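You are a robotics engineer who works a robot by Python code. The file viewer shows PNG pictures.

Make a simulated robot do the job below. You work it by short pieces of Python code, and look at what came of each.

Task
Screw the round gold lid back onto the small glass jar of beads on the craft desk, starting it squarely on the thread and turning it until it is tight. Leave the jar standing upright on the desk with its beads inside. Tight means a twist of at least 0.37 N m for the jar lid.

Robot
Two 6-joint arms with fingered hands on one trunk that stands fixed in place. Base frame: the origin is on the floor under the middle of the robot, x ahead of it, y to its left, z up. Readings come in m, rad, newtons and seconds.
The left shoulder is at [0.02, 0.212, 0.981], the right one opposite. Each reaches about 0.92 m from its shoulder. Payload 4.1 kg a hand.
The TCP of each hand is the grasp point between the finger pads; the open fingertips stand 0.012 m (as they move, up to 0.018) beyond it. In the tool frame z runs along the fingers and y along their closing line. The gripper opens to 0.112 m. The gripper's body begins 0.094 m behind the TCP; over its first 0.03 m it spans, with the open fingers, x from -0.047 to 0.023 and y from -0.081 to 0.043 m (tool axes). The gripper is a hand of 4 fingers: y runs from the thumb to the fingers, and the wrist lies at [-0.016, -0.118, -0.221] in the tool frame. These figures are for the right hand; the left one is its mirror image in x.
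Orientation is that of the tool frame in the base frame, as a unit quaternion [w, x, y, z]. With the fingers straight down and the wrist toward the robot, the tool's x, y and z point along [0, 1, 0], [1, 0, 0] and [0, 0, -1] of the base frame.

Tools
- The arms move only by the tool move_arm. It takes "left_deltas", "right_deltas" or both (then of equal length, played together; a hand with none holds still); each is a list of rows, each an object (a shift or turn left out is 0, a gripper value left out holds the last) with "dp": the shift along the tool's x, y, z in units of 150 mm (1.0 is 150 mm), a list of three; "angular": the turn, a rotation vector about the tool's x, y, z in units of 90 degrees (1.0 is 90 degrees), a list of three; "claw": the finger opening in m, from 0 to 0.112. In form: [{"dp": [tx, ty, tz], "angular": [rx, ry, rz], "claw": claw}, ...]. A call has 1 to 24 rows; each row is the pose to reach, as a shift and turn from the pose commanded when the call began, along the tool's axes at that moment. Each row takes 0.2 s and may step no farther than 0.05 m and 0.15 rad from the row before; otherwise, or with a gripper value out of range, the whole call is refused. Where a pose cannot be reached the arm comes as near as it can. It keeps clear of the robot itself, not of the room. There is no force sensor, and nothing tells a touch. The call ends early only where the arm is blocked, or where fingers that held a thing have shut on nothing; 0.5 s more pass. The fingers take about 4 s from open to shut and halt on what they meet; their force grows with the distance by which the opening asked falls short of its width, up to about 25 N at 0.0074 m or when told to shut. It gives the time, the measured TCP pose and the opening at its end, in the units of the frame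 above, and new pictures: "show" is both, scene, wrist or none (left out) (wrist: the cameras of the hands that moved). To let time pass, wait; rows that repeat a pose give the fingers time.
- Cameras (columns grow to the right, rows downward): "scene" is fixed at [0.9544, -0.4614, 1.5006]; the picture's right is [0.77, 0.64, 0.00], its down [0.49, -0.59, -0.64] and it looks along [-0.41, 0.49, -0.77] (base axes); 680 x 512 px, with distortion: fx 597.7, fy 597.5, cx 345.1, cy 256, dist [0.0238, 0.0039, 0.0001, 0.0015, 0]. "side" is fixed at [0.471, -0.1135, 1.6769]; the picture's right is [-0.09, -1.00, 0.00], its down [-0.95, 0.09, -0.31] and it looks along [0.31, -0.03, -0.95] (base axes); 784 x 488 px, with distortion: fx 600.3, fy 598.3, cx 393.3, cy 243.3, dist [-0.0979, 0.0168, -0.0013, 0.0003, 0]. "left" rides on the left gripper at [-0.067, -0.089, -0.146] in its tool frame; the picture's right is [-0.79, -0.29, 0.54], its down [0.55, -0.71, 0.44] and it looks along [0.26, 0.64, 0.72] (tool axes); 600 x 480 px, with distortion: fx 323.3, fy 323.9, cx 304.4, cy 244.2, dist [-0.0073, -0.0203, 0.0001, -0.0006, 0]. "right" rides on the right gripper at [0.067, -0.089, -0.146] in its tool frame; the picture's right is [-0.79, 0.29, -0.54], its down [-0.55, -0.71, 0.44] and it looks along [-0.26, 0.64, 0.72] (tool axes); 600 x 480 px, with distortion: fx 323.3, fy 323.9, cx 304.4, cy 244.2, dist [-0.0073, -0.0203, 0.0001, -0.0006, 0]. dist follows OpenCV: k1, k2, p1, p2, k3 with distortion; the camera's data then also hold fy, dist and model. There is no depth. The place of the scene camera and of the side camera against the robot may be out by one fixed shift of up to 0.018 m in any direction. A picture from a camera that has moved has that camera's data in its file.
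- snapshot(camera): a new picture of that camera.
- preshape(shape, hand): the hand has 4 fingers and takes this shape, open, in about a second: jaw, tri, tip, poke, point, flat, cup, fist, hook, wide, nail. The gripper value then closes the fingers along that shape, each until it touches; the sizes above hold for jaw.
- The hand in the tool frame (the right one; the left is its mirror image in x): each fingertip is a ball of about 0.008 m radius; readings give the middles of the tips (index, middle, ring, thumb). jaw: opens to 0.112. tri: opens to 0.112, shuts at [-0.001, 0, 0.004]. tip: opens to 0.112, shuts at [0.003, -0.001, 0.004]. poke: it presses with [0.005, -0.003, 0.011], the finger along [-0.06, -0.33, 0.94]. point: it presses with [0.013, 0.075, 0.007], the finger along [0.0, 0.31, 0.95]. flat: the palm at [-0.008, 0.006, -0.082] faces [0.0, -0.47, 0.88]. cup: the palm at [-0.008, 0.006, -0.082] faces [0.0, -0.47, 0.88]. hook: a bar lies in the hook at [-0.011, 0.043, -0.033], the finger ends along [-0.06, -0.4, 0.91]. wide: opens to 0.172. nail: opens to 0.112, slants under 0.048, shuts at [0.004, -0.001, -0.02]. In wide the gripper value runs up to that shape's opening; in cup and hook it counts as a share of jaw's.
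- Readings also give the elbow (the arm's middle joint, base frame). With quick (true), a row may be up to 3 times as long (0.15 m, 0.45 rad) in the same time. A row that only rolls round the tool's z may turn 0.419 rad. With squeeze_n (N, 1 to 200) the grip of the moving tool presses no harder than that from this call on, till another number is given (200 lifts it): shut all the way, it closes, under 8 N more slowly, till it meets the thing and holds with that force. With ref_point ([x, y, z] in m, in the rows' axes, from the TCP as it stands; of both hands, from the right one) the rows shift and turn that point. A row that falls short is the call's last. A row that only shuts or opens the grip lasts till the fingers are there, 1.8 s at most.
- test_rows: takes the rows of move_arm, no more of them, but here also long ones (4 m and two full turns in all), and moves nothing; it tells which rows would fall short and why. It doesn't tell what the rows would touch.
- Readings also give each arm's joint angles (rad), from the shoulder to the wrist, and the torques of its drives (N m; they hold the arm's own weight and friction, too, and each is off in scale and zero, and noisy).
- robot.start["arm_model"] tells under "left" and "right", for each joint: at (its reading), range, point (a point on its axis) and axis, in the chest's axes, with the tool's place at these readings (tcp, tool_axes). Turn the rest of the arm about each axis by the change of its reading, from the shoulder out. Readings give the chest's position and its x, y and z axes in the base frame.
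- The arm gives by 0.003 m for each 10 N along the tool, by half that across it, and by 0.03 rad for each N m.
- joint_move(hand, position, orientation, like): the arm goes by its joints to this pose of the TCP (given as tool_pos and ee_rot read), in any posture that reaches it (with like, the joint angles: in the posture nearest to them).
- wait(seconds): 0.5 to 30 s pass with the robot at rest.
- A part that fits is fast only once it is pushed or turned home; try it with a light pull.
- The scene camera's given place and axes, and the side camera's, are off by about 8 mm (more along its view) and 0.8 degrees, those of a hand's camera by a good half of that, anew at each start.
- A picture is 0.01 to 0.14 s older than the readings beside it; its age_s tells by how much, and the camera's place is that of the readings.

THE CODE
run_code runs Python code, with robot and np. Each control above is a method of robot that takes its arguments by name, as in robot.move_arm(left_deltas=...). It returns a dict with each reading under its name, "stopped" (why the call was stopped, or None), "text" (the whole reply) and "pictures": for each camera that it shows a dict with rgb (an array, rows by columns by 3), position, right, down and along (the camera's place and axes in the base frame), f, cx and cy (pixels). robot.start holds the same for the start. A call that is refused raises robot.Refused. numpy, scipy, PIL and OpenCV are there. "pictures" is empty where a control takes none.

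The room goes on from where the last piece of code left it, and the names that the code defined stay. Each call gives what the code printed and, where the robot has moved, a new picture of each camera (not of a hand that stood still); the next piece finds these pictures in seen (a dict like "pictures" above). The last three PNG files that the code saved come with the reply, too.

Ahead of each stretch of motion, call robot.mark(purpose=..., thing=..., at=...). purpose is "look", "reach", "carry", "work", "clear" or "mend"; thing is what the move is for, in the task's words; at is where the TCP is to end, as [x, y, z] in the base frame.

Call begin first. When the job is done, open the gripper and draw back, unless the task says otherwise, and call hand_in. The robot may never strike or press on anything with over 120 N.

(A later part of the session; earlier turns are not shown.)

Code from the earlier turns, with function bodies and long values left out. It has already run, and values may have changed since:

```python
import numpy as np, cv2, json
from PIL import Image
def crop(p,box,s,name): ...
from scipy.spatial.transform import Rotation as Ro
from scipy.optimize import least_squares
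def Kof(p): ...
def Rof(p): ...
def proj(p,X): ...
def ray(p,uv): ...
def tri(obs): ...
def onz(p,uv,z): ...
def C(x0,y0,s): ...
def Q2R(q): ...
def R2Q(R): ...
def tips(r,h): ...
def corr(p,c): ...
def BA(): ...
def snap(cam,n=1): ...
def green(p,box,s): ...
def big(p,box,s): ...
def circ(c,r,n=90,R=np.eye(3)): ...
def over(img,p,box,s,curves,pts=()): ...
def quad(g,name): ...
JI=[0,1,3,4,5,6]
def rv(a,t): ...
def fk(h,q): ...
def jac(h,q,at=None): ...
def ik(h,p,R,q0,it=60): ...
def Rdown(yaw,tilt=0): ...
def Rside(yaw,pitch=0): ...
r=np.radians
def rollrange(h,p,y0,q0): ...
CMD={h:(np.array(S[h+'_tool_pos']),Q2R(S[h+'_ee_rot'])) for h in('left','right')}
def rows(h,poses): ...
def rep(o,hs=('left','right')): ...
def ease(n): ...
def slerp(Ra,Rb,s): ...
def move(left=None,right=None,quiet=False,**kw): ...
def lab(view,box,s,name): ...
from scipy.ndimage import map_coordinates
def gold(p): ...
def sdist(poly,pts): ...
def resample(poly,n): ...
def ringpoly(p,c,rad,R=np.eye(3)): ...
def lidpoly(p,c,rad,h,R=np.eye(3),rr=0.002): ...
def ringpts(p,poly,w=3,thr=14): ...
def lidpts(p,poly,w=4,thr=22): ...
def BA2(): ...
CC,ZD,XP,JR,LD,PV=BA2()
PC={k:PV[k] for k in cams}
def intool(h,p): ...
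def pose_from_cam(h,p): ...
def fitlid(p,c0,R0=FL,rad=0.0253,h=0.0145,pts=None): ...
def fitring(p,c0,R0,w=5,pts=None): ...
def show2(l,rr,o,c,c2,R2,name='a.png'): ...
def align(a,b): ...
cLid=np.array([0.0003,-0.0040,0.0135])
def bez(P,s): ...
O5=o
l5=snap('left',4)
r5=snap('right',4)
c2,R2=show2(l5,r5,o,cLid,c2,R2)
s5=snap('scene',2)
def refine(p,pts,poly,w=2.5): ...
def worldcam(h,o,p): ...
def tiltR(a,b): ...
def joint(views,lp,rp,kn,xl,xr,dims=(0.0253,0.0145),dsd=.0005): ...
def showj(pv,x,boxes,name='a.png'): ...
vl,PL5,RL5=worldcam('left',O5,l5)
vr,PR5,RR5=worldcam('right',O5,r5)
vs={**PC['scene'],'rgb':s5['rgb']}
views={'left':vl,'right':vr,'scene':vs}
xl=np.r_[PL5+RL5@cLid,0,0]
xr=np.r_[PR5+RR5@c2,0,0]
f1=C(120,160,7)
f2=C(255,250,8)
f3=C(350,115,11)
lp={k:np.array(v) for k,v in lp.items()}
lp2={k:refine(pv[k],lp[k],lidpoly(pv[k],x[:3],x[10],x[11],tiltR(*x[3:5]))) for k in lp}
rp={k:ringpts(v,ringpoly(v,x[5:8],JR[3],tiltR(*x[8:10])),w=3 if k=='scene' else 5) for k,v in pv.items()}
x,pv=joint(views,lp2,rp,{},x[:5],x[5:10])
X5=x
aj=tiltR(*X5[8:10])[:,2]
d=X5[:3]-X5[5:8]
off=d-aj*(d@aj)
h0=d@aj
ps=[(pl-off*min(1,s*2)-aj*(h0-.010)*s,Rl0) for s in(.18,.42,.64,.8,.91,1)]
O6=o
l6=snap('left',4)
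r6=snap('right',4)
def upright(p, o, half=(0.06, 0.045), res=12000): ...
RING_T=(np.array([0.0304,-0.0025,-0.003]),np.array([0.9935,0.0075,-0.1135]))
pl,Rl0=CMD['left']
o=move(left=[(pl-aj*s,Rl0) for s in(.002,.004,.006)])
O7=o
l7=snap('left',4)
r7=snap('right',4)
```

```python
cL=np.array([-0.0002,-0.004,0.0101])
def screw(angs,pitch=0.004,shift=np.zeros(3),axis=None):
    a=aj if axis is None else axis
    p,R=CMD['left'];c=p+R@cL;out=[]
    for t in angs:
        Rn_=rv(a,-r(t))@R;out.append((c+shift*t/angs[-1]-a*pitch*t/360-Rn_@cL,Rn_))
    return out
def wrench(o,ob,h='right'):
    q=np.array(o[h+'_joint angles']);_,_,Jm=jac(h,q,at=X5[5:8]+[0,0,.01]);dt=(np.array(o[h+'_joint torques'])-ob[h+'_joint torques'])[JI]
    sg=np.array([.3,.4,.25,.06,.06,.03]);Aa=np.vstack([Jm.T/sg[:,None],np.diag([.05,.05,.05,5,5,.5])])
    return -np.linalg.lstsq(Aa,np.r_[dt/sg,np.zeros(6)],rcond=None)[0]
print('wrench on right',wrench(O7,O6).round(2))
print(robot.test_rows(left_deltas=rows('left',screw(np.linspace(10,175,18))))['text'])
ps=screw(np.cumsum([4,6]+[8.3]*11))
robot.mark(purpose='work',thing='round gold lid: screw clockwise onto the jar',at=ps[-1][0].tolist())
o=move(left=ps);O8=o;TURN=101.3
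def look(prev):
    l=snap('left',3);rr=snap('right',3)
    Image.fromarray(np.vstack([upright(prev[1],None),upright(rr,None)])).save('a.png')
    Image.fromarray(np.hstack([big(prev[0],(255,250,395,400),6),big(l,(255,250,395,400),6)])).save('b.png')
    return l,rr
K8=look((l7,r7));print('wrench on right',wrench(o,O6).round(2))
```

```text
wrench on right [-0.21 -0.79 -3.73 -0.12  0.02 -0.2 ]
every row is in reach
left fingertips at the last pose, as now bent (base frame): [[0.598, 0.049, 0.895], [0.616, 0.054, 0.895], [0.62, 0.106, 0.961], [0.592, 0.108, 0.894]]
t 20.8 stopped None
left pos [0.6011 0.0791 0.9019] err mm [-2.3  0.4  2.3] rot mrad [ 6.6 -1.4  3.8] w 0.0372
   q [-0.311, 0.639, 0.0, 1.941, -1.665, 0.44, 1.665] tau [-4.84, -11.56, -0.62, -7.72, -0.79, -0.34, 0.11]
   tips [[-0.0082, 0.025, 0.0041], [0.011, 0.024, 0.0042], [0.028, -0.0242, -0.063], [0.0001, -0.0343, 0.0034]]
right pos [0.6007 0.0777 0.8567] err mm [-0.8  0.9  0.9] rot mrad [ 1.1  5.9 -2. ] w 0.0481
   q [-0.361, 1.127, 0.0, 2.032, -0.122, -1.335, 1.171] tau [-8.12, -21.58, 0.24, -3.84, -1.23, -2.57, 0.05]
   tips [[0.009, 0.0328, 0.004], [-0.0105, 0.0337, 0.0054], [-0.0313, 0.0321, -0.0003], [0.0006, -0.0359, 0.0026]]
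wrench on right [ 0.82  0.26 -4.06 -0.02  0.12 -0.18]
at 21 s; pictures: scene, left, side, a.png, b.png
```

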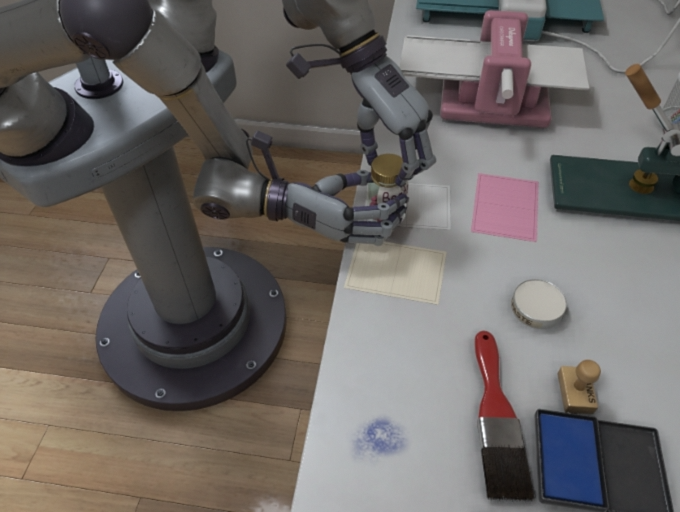

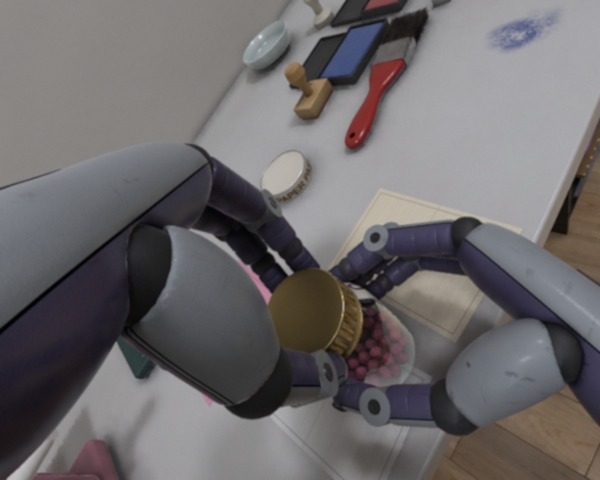

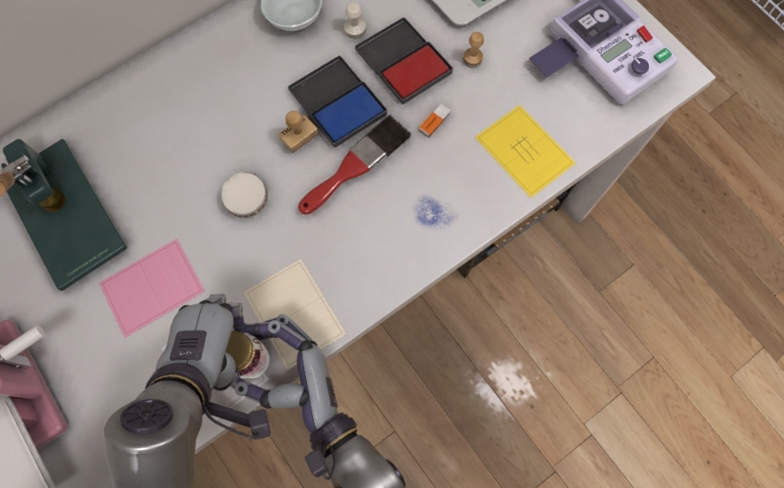

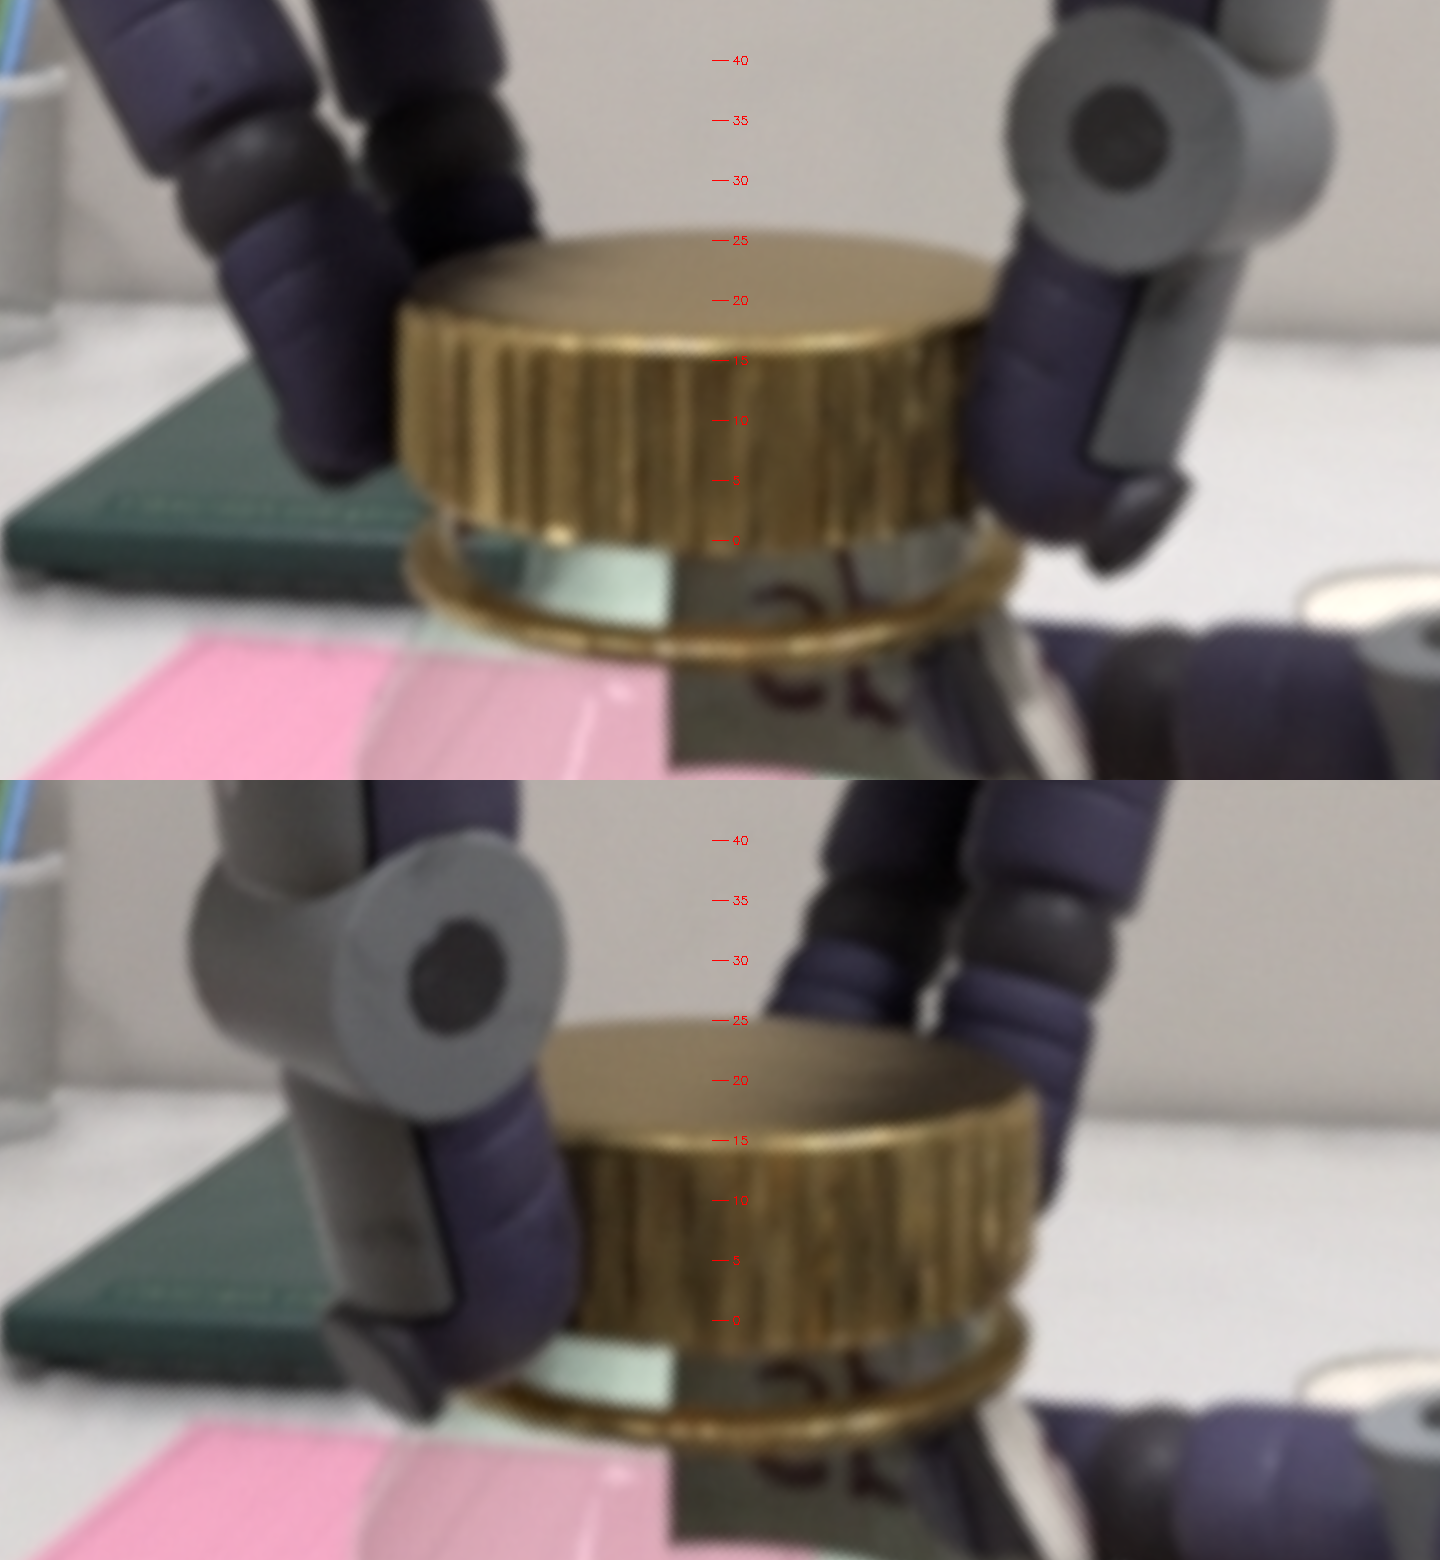

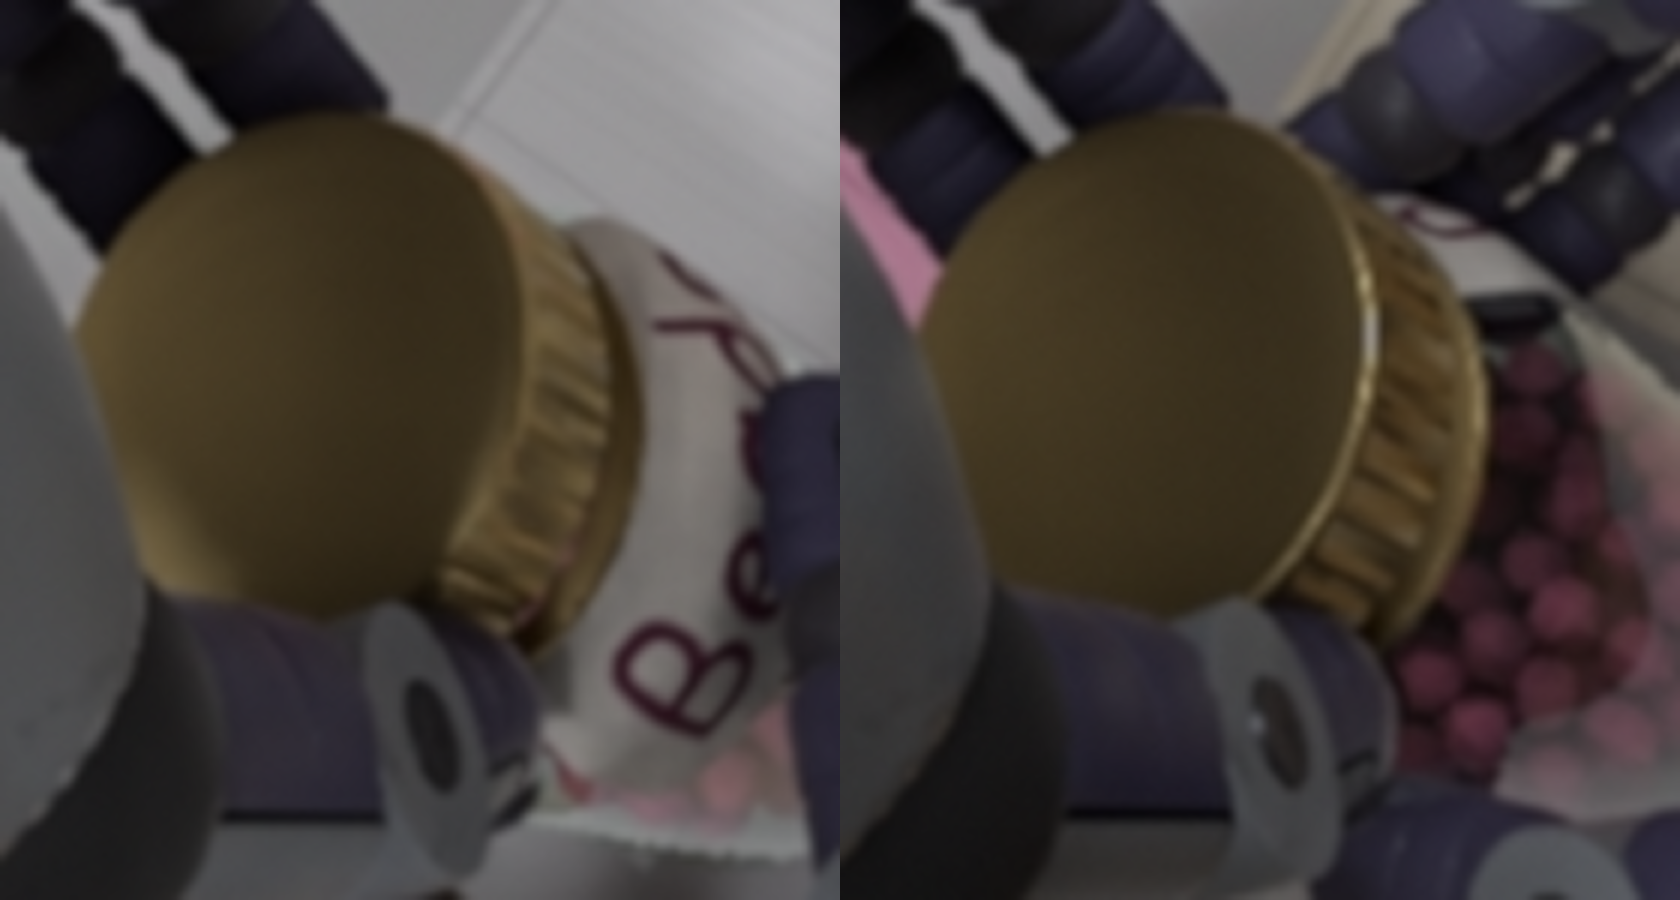

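```python
ps=screw(np.cumsum([5]+[7]*6+[8.3]*5+[7,5,3.5]))
q=np.array(o['left_joint angles'])
for a,Ra in ps:q,e=ik('left',a,Ra,q);print(q.round(2),round(e,4))
t=robot.test_rows(left_deltas=rows('left',ps))['text'];print(t)
if t.startswith('every row'):
    o=move(left=ps);O9=o;TURN+=104
    K9=look(K8);print('wrench on right',wrench(o,O6).round(2))
```

```text
[-0.28  0.64  0.    1.94 -1.68  0.36  1.59] 0.0
[-0.26  0.63  0.    1.93 -1.66  0.27  1.45] 0.0001
[-0.25  0.63  0.    1.91 -1.53  0.19  1.21] 0.0
[-0.28  0.64  0.    1.85 -1.03  0.17  0.64] 0.0
[-0.31  0.67  0.    1.69 -0.34  0.27 -0.12] 0.0001
[-0.29  0.69  0.    1.58 -0.04  0.38 -0.52] 0.0
[-0.27  0.71  0.    1.48  0.12  0.5  -0.78] 0.0
[-0.25  0.74  0.    1.38  0.23  0.64 -1.  ] 0.0
[-0.23  0.78  0.    1.28  0.28  0.78 -1.17] 0.0001
[-0.21  0.83  0.    1.18  0.31  0.92 -1.3 ] 0.0
[-0.21  0.88  0.    1.06  0.32  1.07 -1.41] 0.0
[-0.2   0.94  0.    0.93  0.33  1.22 -1.51] 0.0
[-0.2   1.    0.    0.81  0.32  1.36 -1.59] 0.0
[-0.2   1.04  0.    0.71  0.32  1.46 -1.64] 0.0
[-0.21  1.08  0.    0.63  0.32  1.54 -1.67] 0.0
every row is in reach
left fingertips at the last pose, as now bent (base frame): [[0.583, 0.054, 0.894], [0.601, 0.049, 0.894], [0.63, 0.091, 0.961], [0.608, 0.108, 0.894]]
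t 24.4 stopped None
left pos [0.5967 0.0753 0.8993] err mm [-1.7  0.2  0.9] rot mrad [-0.7 -0.6  6.9] w 0.0372
   q [-0.208, 1.07, 0.0, 0.649, 0.316, 1.527, -1.669] tau [-6.39, -14.5, -0.66, -8.41, -0.7, -0.57, 0.08]
   tips [[-0.0082, 0.025, 0.0041], [0.011, 0.024, 0.0042], [0.028, -0.0242, -0.063], [0.0001, -0.0343, 0.0034]]
right pos [0.6007 0.078  0.8562] err mm [-0.8  1.2  0.4] rot mrad [ 1.1  5.9 -2. ] w 0.0487
   q [-0.361, 1.129, 0.0, 2.032, -0.122, -1.335, 1.171] tau [-7.93, -21.95, -0.18, -4.02, -1.41, -2.81, 0.19]
   tips [[0.009, 0.0328, 0.004], [-0.0112, 0.0316, 0.0044], [-0.0313, 0.0321, -0.0003], [0.0007, -0.0371, 0.0024]]
wrench on right [ 0.87  1.54 -4.85 -0.13  0.14 -0.57]
at 24 s; pictures: scene, left, side, a.png, b.png
```

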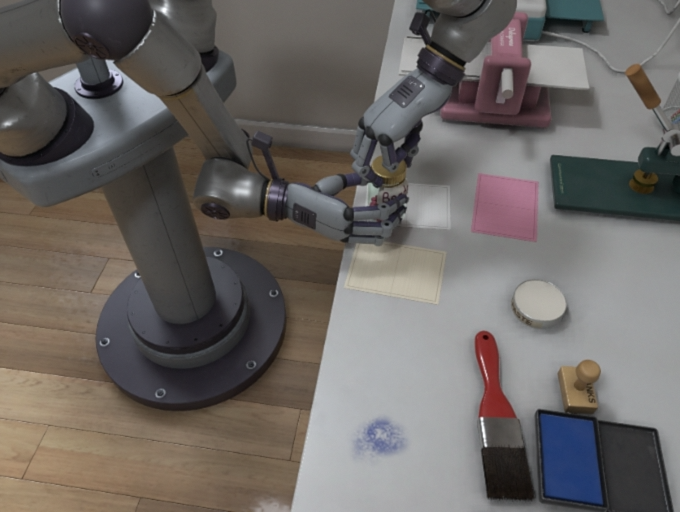

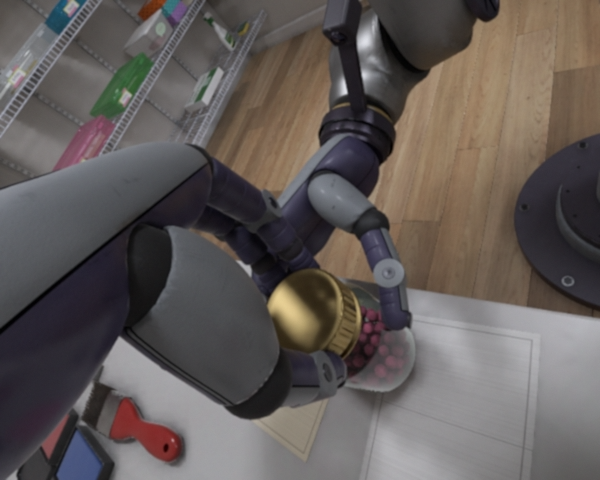

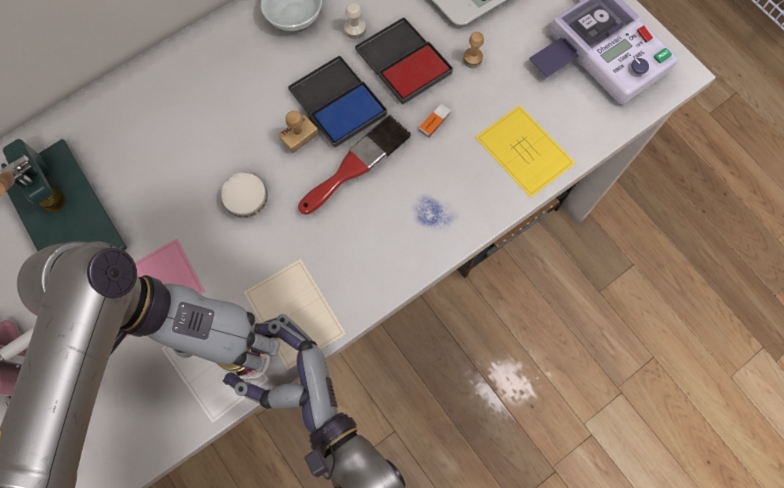

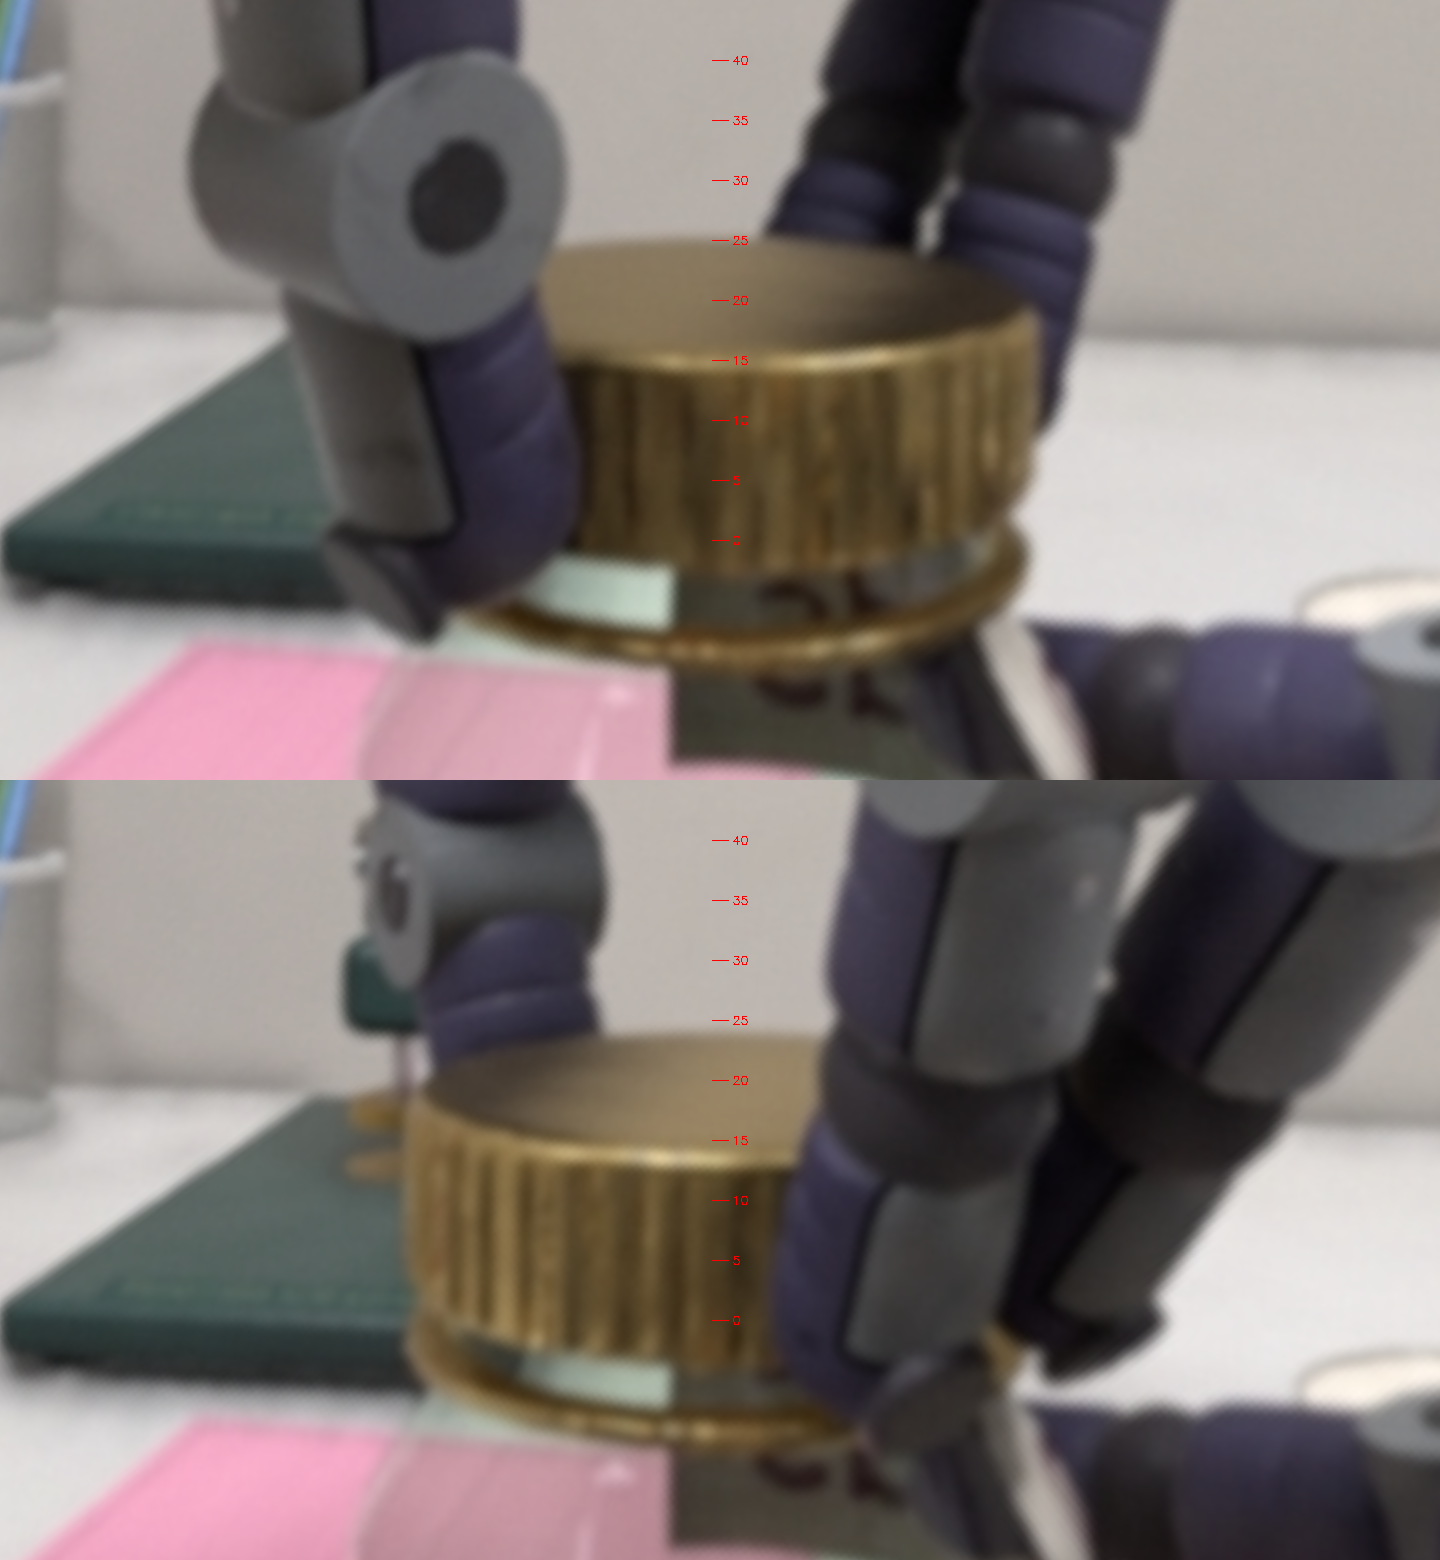

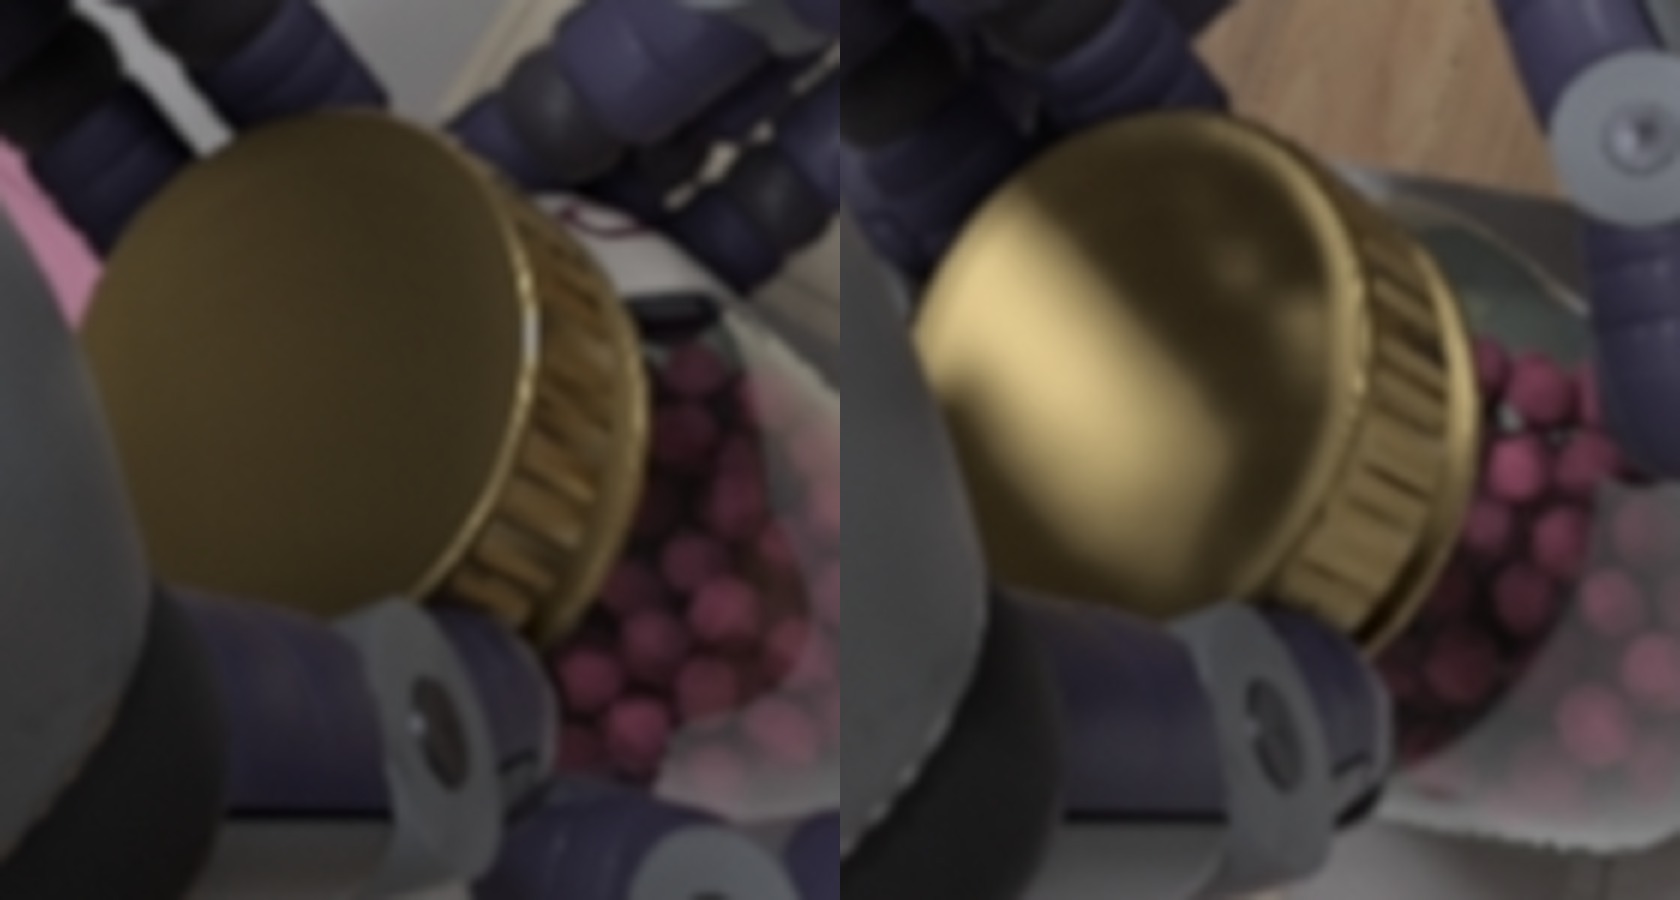

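```python
p,R=CMD['left'];c=p+R@cL
robot.mark(purpose='reach',thing='round gold lid: new grip for the next turn',at=(c+aj*.004-Rdown(r(95))@cL).tolist())
o=move(left=[(p+aj*.002,R,0.074)]);O10=o
print('wrench on right',wrench(o,O6).round(2))
if o['left_gripper_width']>0.068:
    ang=np.cumsum([6]+[8.5]*22+[7]);cN=np.array([0,-0.0025,0.0101]);Ra=align(-R[:,2],aj)@R;ps=[]
    for k,t in enumerate(ang):
        s=min(1,(k+1)/4);Rk=rv(aj,r(t))@slerp(R,Ra,(k+1)/24)
        ps.append((c+aj*(.002+.0024*s)-Rk@(cL+(cN-cL)*s),Rk,0.074 if k<20 else 0.064))
    t=robot.test_rows(left_deltas=rows('left',ps))['text'];print(t)
    if t.startswith('every row'):
        o=move(left=ps);O11=o;cL=cN
        K11=look(K9);print('wrench on right',wrench(o,O6).round(2))
```

```text
t 25.1 stopped None
left pos [0.5973 0.0743 0.9005] err mm [-1.1 -0.8  0.1] rot mrad [ 1.3 -0.9  6.9] w 0.0444
   q [-0.209, 1.07, 0.0, 0.648, 0.316, 1.531, -1.667] tau [-6.77, -16.37, -0.69, -8.73, -0.01, -0.23, 0.12]
   tips [[-0.0086, 0.026, 0.0041], [0.0115, 0.0263, 0.0042], [0.028, -0.0242, -0.063], [0.0002, -0.0373, 0.0029]]
right pos [0.6011 0.0776 0.8572] err mm [-0.4  0.8  1.4] rot mrad [-0.1  0.2  0.3] w 0.0488
   q [-0.361, 1.126, 0.0, 2.032, -0.124, -1.337, 1.169] tau [-6.63, -20.47, 0.2, -2.97, -0.8, -1.85, -0.02]
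   tips [[0.0098, 0.0311, 0.0043], [-0.0112, 0.0316, 0.0044], [-0.031, 0.0311, -0.0001], [0.0015, -0.0365, 0.0025]]
wrench on right [-0.02  2.23 -1.31  0.08  0.02 -0.52]
at 25 s; pictures: scene, left, side
```

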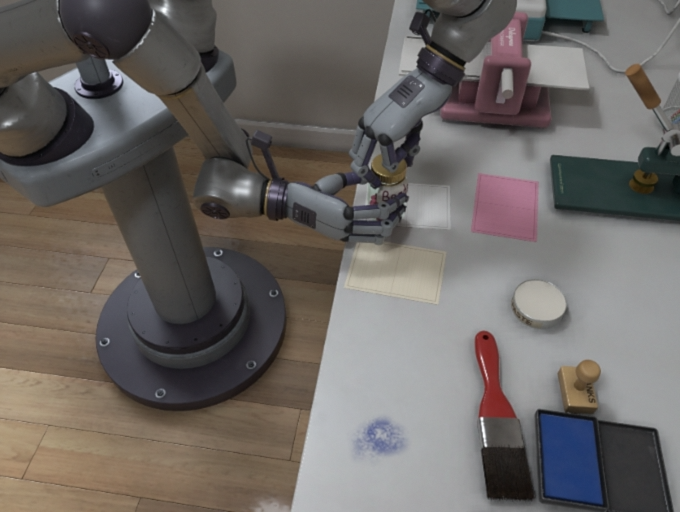

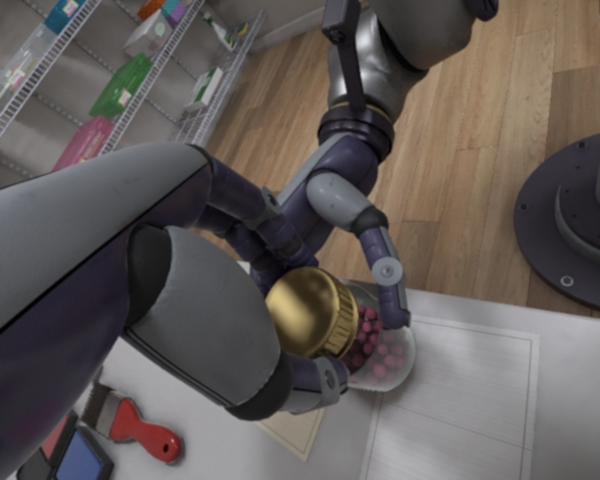

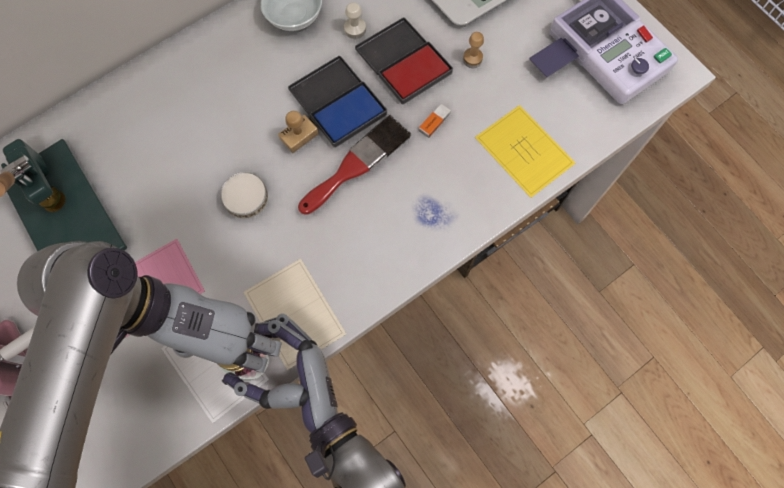

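```python
o=move(left=[(*CMD['left'],0.074)]);O10=o
print('wrench on right',wrench(o,O6).round(2))
if o['left_gripper_width']>0.064:
    ang=np.cumsum([6]+[8.5]*22+[7]);cN=np.array([0,-0.0025,0.0101]);Ra=align(-R[:,2],aj)@R;ps=[]
    for k,t in enumerate(ang):
        s=min(1,(k+1)/4);Rk=rv(aj,r(t))@slerp(R,Ra,(k+1)/24)
        ps.append((c+aj*(.002+.0024*s)-Rk@(cL+(cN-cL)*s),Rk,0.074 if k<20 else 0.064))
    t=robot.test_rows(left_deltas=rows('left',ps))['text'];print(t)
    if t.startswith('every row'):
        o=move(left=ps);O11=o;cL=cN
        K11=look(K9);print('wrench on right',wrench(o,O6).round(2))
```

```text
t 26.2 stopped None
left pos [0.5973 0.0744 0.9   ] err mm [-1.1 -0.7 -0.4] rot mrad [-0.7 -0.6  6.9] w 0.0741
   q [-0.209, 1.07, 0.0, 0.648, 0.316, 1.531, -1.667] tau [-7.69, -16.94, -0.72, -9.3, 0.26, -0.17, 0.15]
   tips [[-0.0106, 0.0434, 0.0031], [0.0104, 0.0461, 0.0048], [0.0278, -0.022, -0.0465], [0.0002, -0.0463, 0.004]]
right pos [0.6002 0.0779 0.8561] err mm [-1.3  1.1  0.3] rot mrad [ 1.   0.9 -0.9] w 0.0488
   q [-0.36, 1.126, 0.0, 2.033, -0.124, -1.335, 1.171] tau [-7.02, -18.99, -0.01, -3.07, -0.72, -1.64, -0.03]
   tips [[0.0098, 0.0311, 0.0043], [-0.0112, 0.0316, 0.0044], [-0.031, 0.0311, -0.0001], [0.0015, -0.0365, 0.0025]]
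wrench on right [-0.62 -0.21  0.31 -0.11  0.12 -0.05]
left hand would fall short: row 22, 23, 24 (row 22: the arm is stretched; short by 0.001 m and 2.897 rad; another posture of the arm reaches the last pose)
left fingertips at the last pose, as now bent (base frame): [[0.607, 0.126, 0.898], [0.586, 0.126, 0.897], [0.572, 0.059, 0.948], [0.601, 0.035, 0.9]]
at 26 s; pictures: scene, left, side
```

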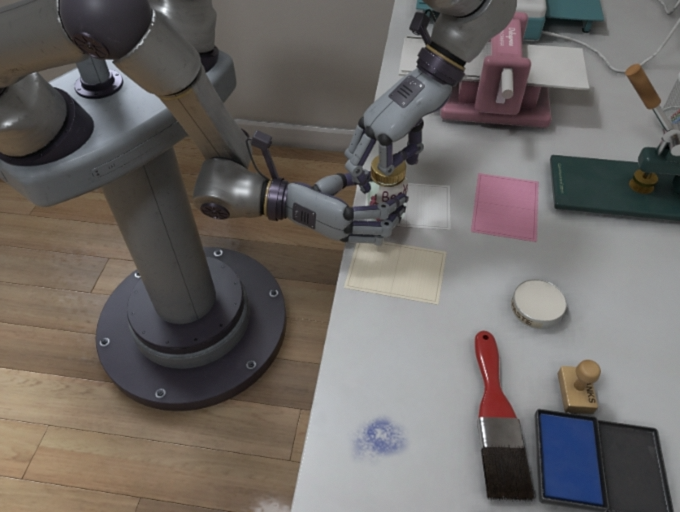

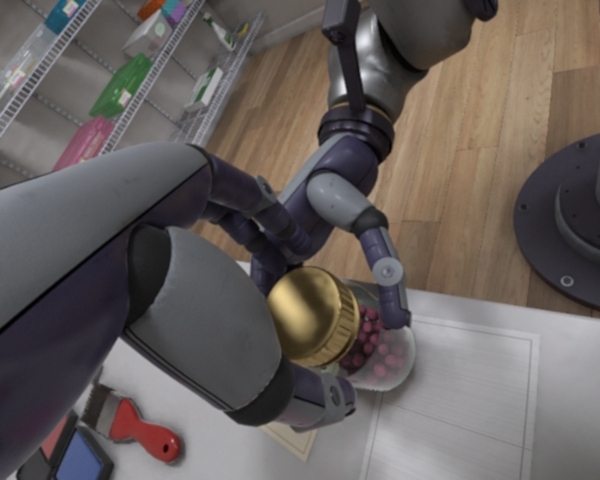

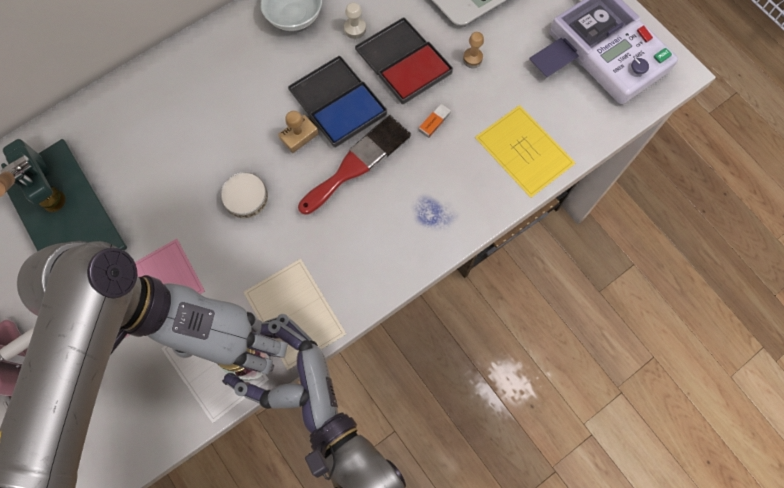

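```python
def rows(h,poses):
    p0,R0=CMD[h];out=[];prev=np.zeros(3)
    for ps_ in poses:
        v=Ro.from_matrix(R0.T@ps_[1]).as_rotvec();n=np.linalg.norm(v)
        if n>1e-6:
            v2=v*(1-2*np.pi/n)
            if np.linalg.norm(v2-prev)<np.linalg.norm(v-prev):v=v2
        prev=v
        d={'dp':(R0.T@(ps_[0]-p0)/.15).tolist(),'angular':(v/(np.pi/2)).tolist()}
        if len(ps_)>2 and ps_[2] is not None:d['claw']=float(ps_[2])
        out.append(d)
    return out
t=robot.test_rows(left_deltas=rows('left',ps))['text'];print(t)
if t.startswith('every row'):
    o=move(left=ps);O11=o;cL=cN
    K11=look(K9);print('wrench on right',wrench(o,O6).round(2))
```

```text
every row is in reach
left fingertips at the last pose, as now bent (base frame): [[0.607, 0.126, 0.898], [0.586, 0.126, 0.897], [0.572, 0.059, 0.948], [0.601, 0.035, 0.9]]
t 31.8 stopped None
left pos [0.5975 0.0819 0.9011] err mm [-1.8  0.5 -1.7] rot mrad [ 0.6 -5.7  0.9] w 0.0636
   q [-0.534, 1.107, 0.0, 1.038, -0.791, 1.639, 2.381] tau [-7.02, -16.34, -0.51, -9.03, -2.34, 0.26, 0.12]
   tips [[-0.0104, 0.0402, 0.0037], [0.0112, 0.0392, 0.0043], [0.0274, -0.0209, -0.0452], [-0.0006, -0.0413, 0.0035]]
right pos [0.6002 0.0779 0.8562] err mm [-1.3  1.1  0.4] rot mrad [ 1.   0.9 -0.9] w 0.0488
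   q [-0.361, 1.126, 0.0, 2.033, -0.124, -1.335, 1.171] tau [-6.92, -19.36, 0.04, -2.77, -0.81, -1.57, -0.09]
   tips [[0.0098, 0.0311, 0.0043], [-0.0112, 0.0316, 0.0044], [-0.0307, 0.0324, -0.0001], [-0.0003, -0.037, 0.0029]]
wrench on right [-0.11  0.78  0.05  0.02  0.07 -0.31]
at 32 s; pictures: scene, left, side, a.png, b.png
```

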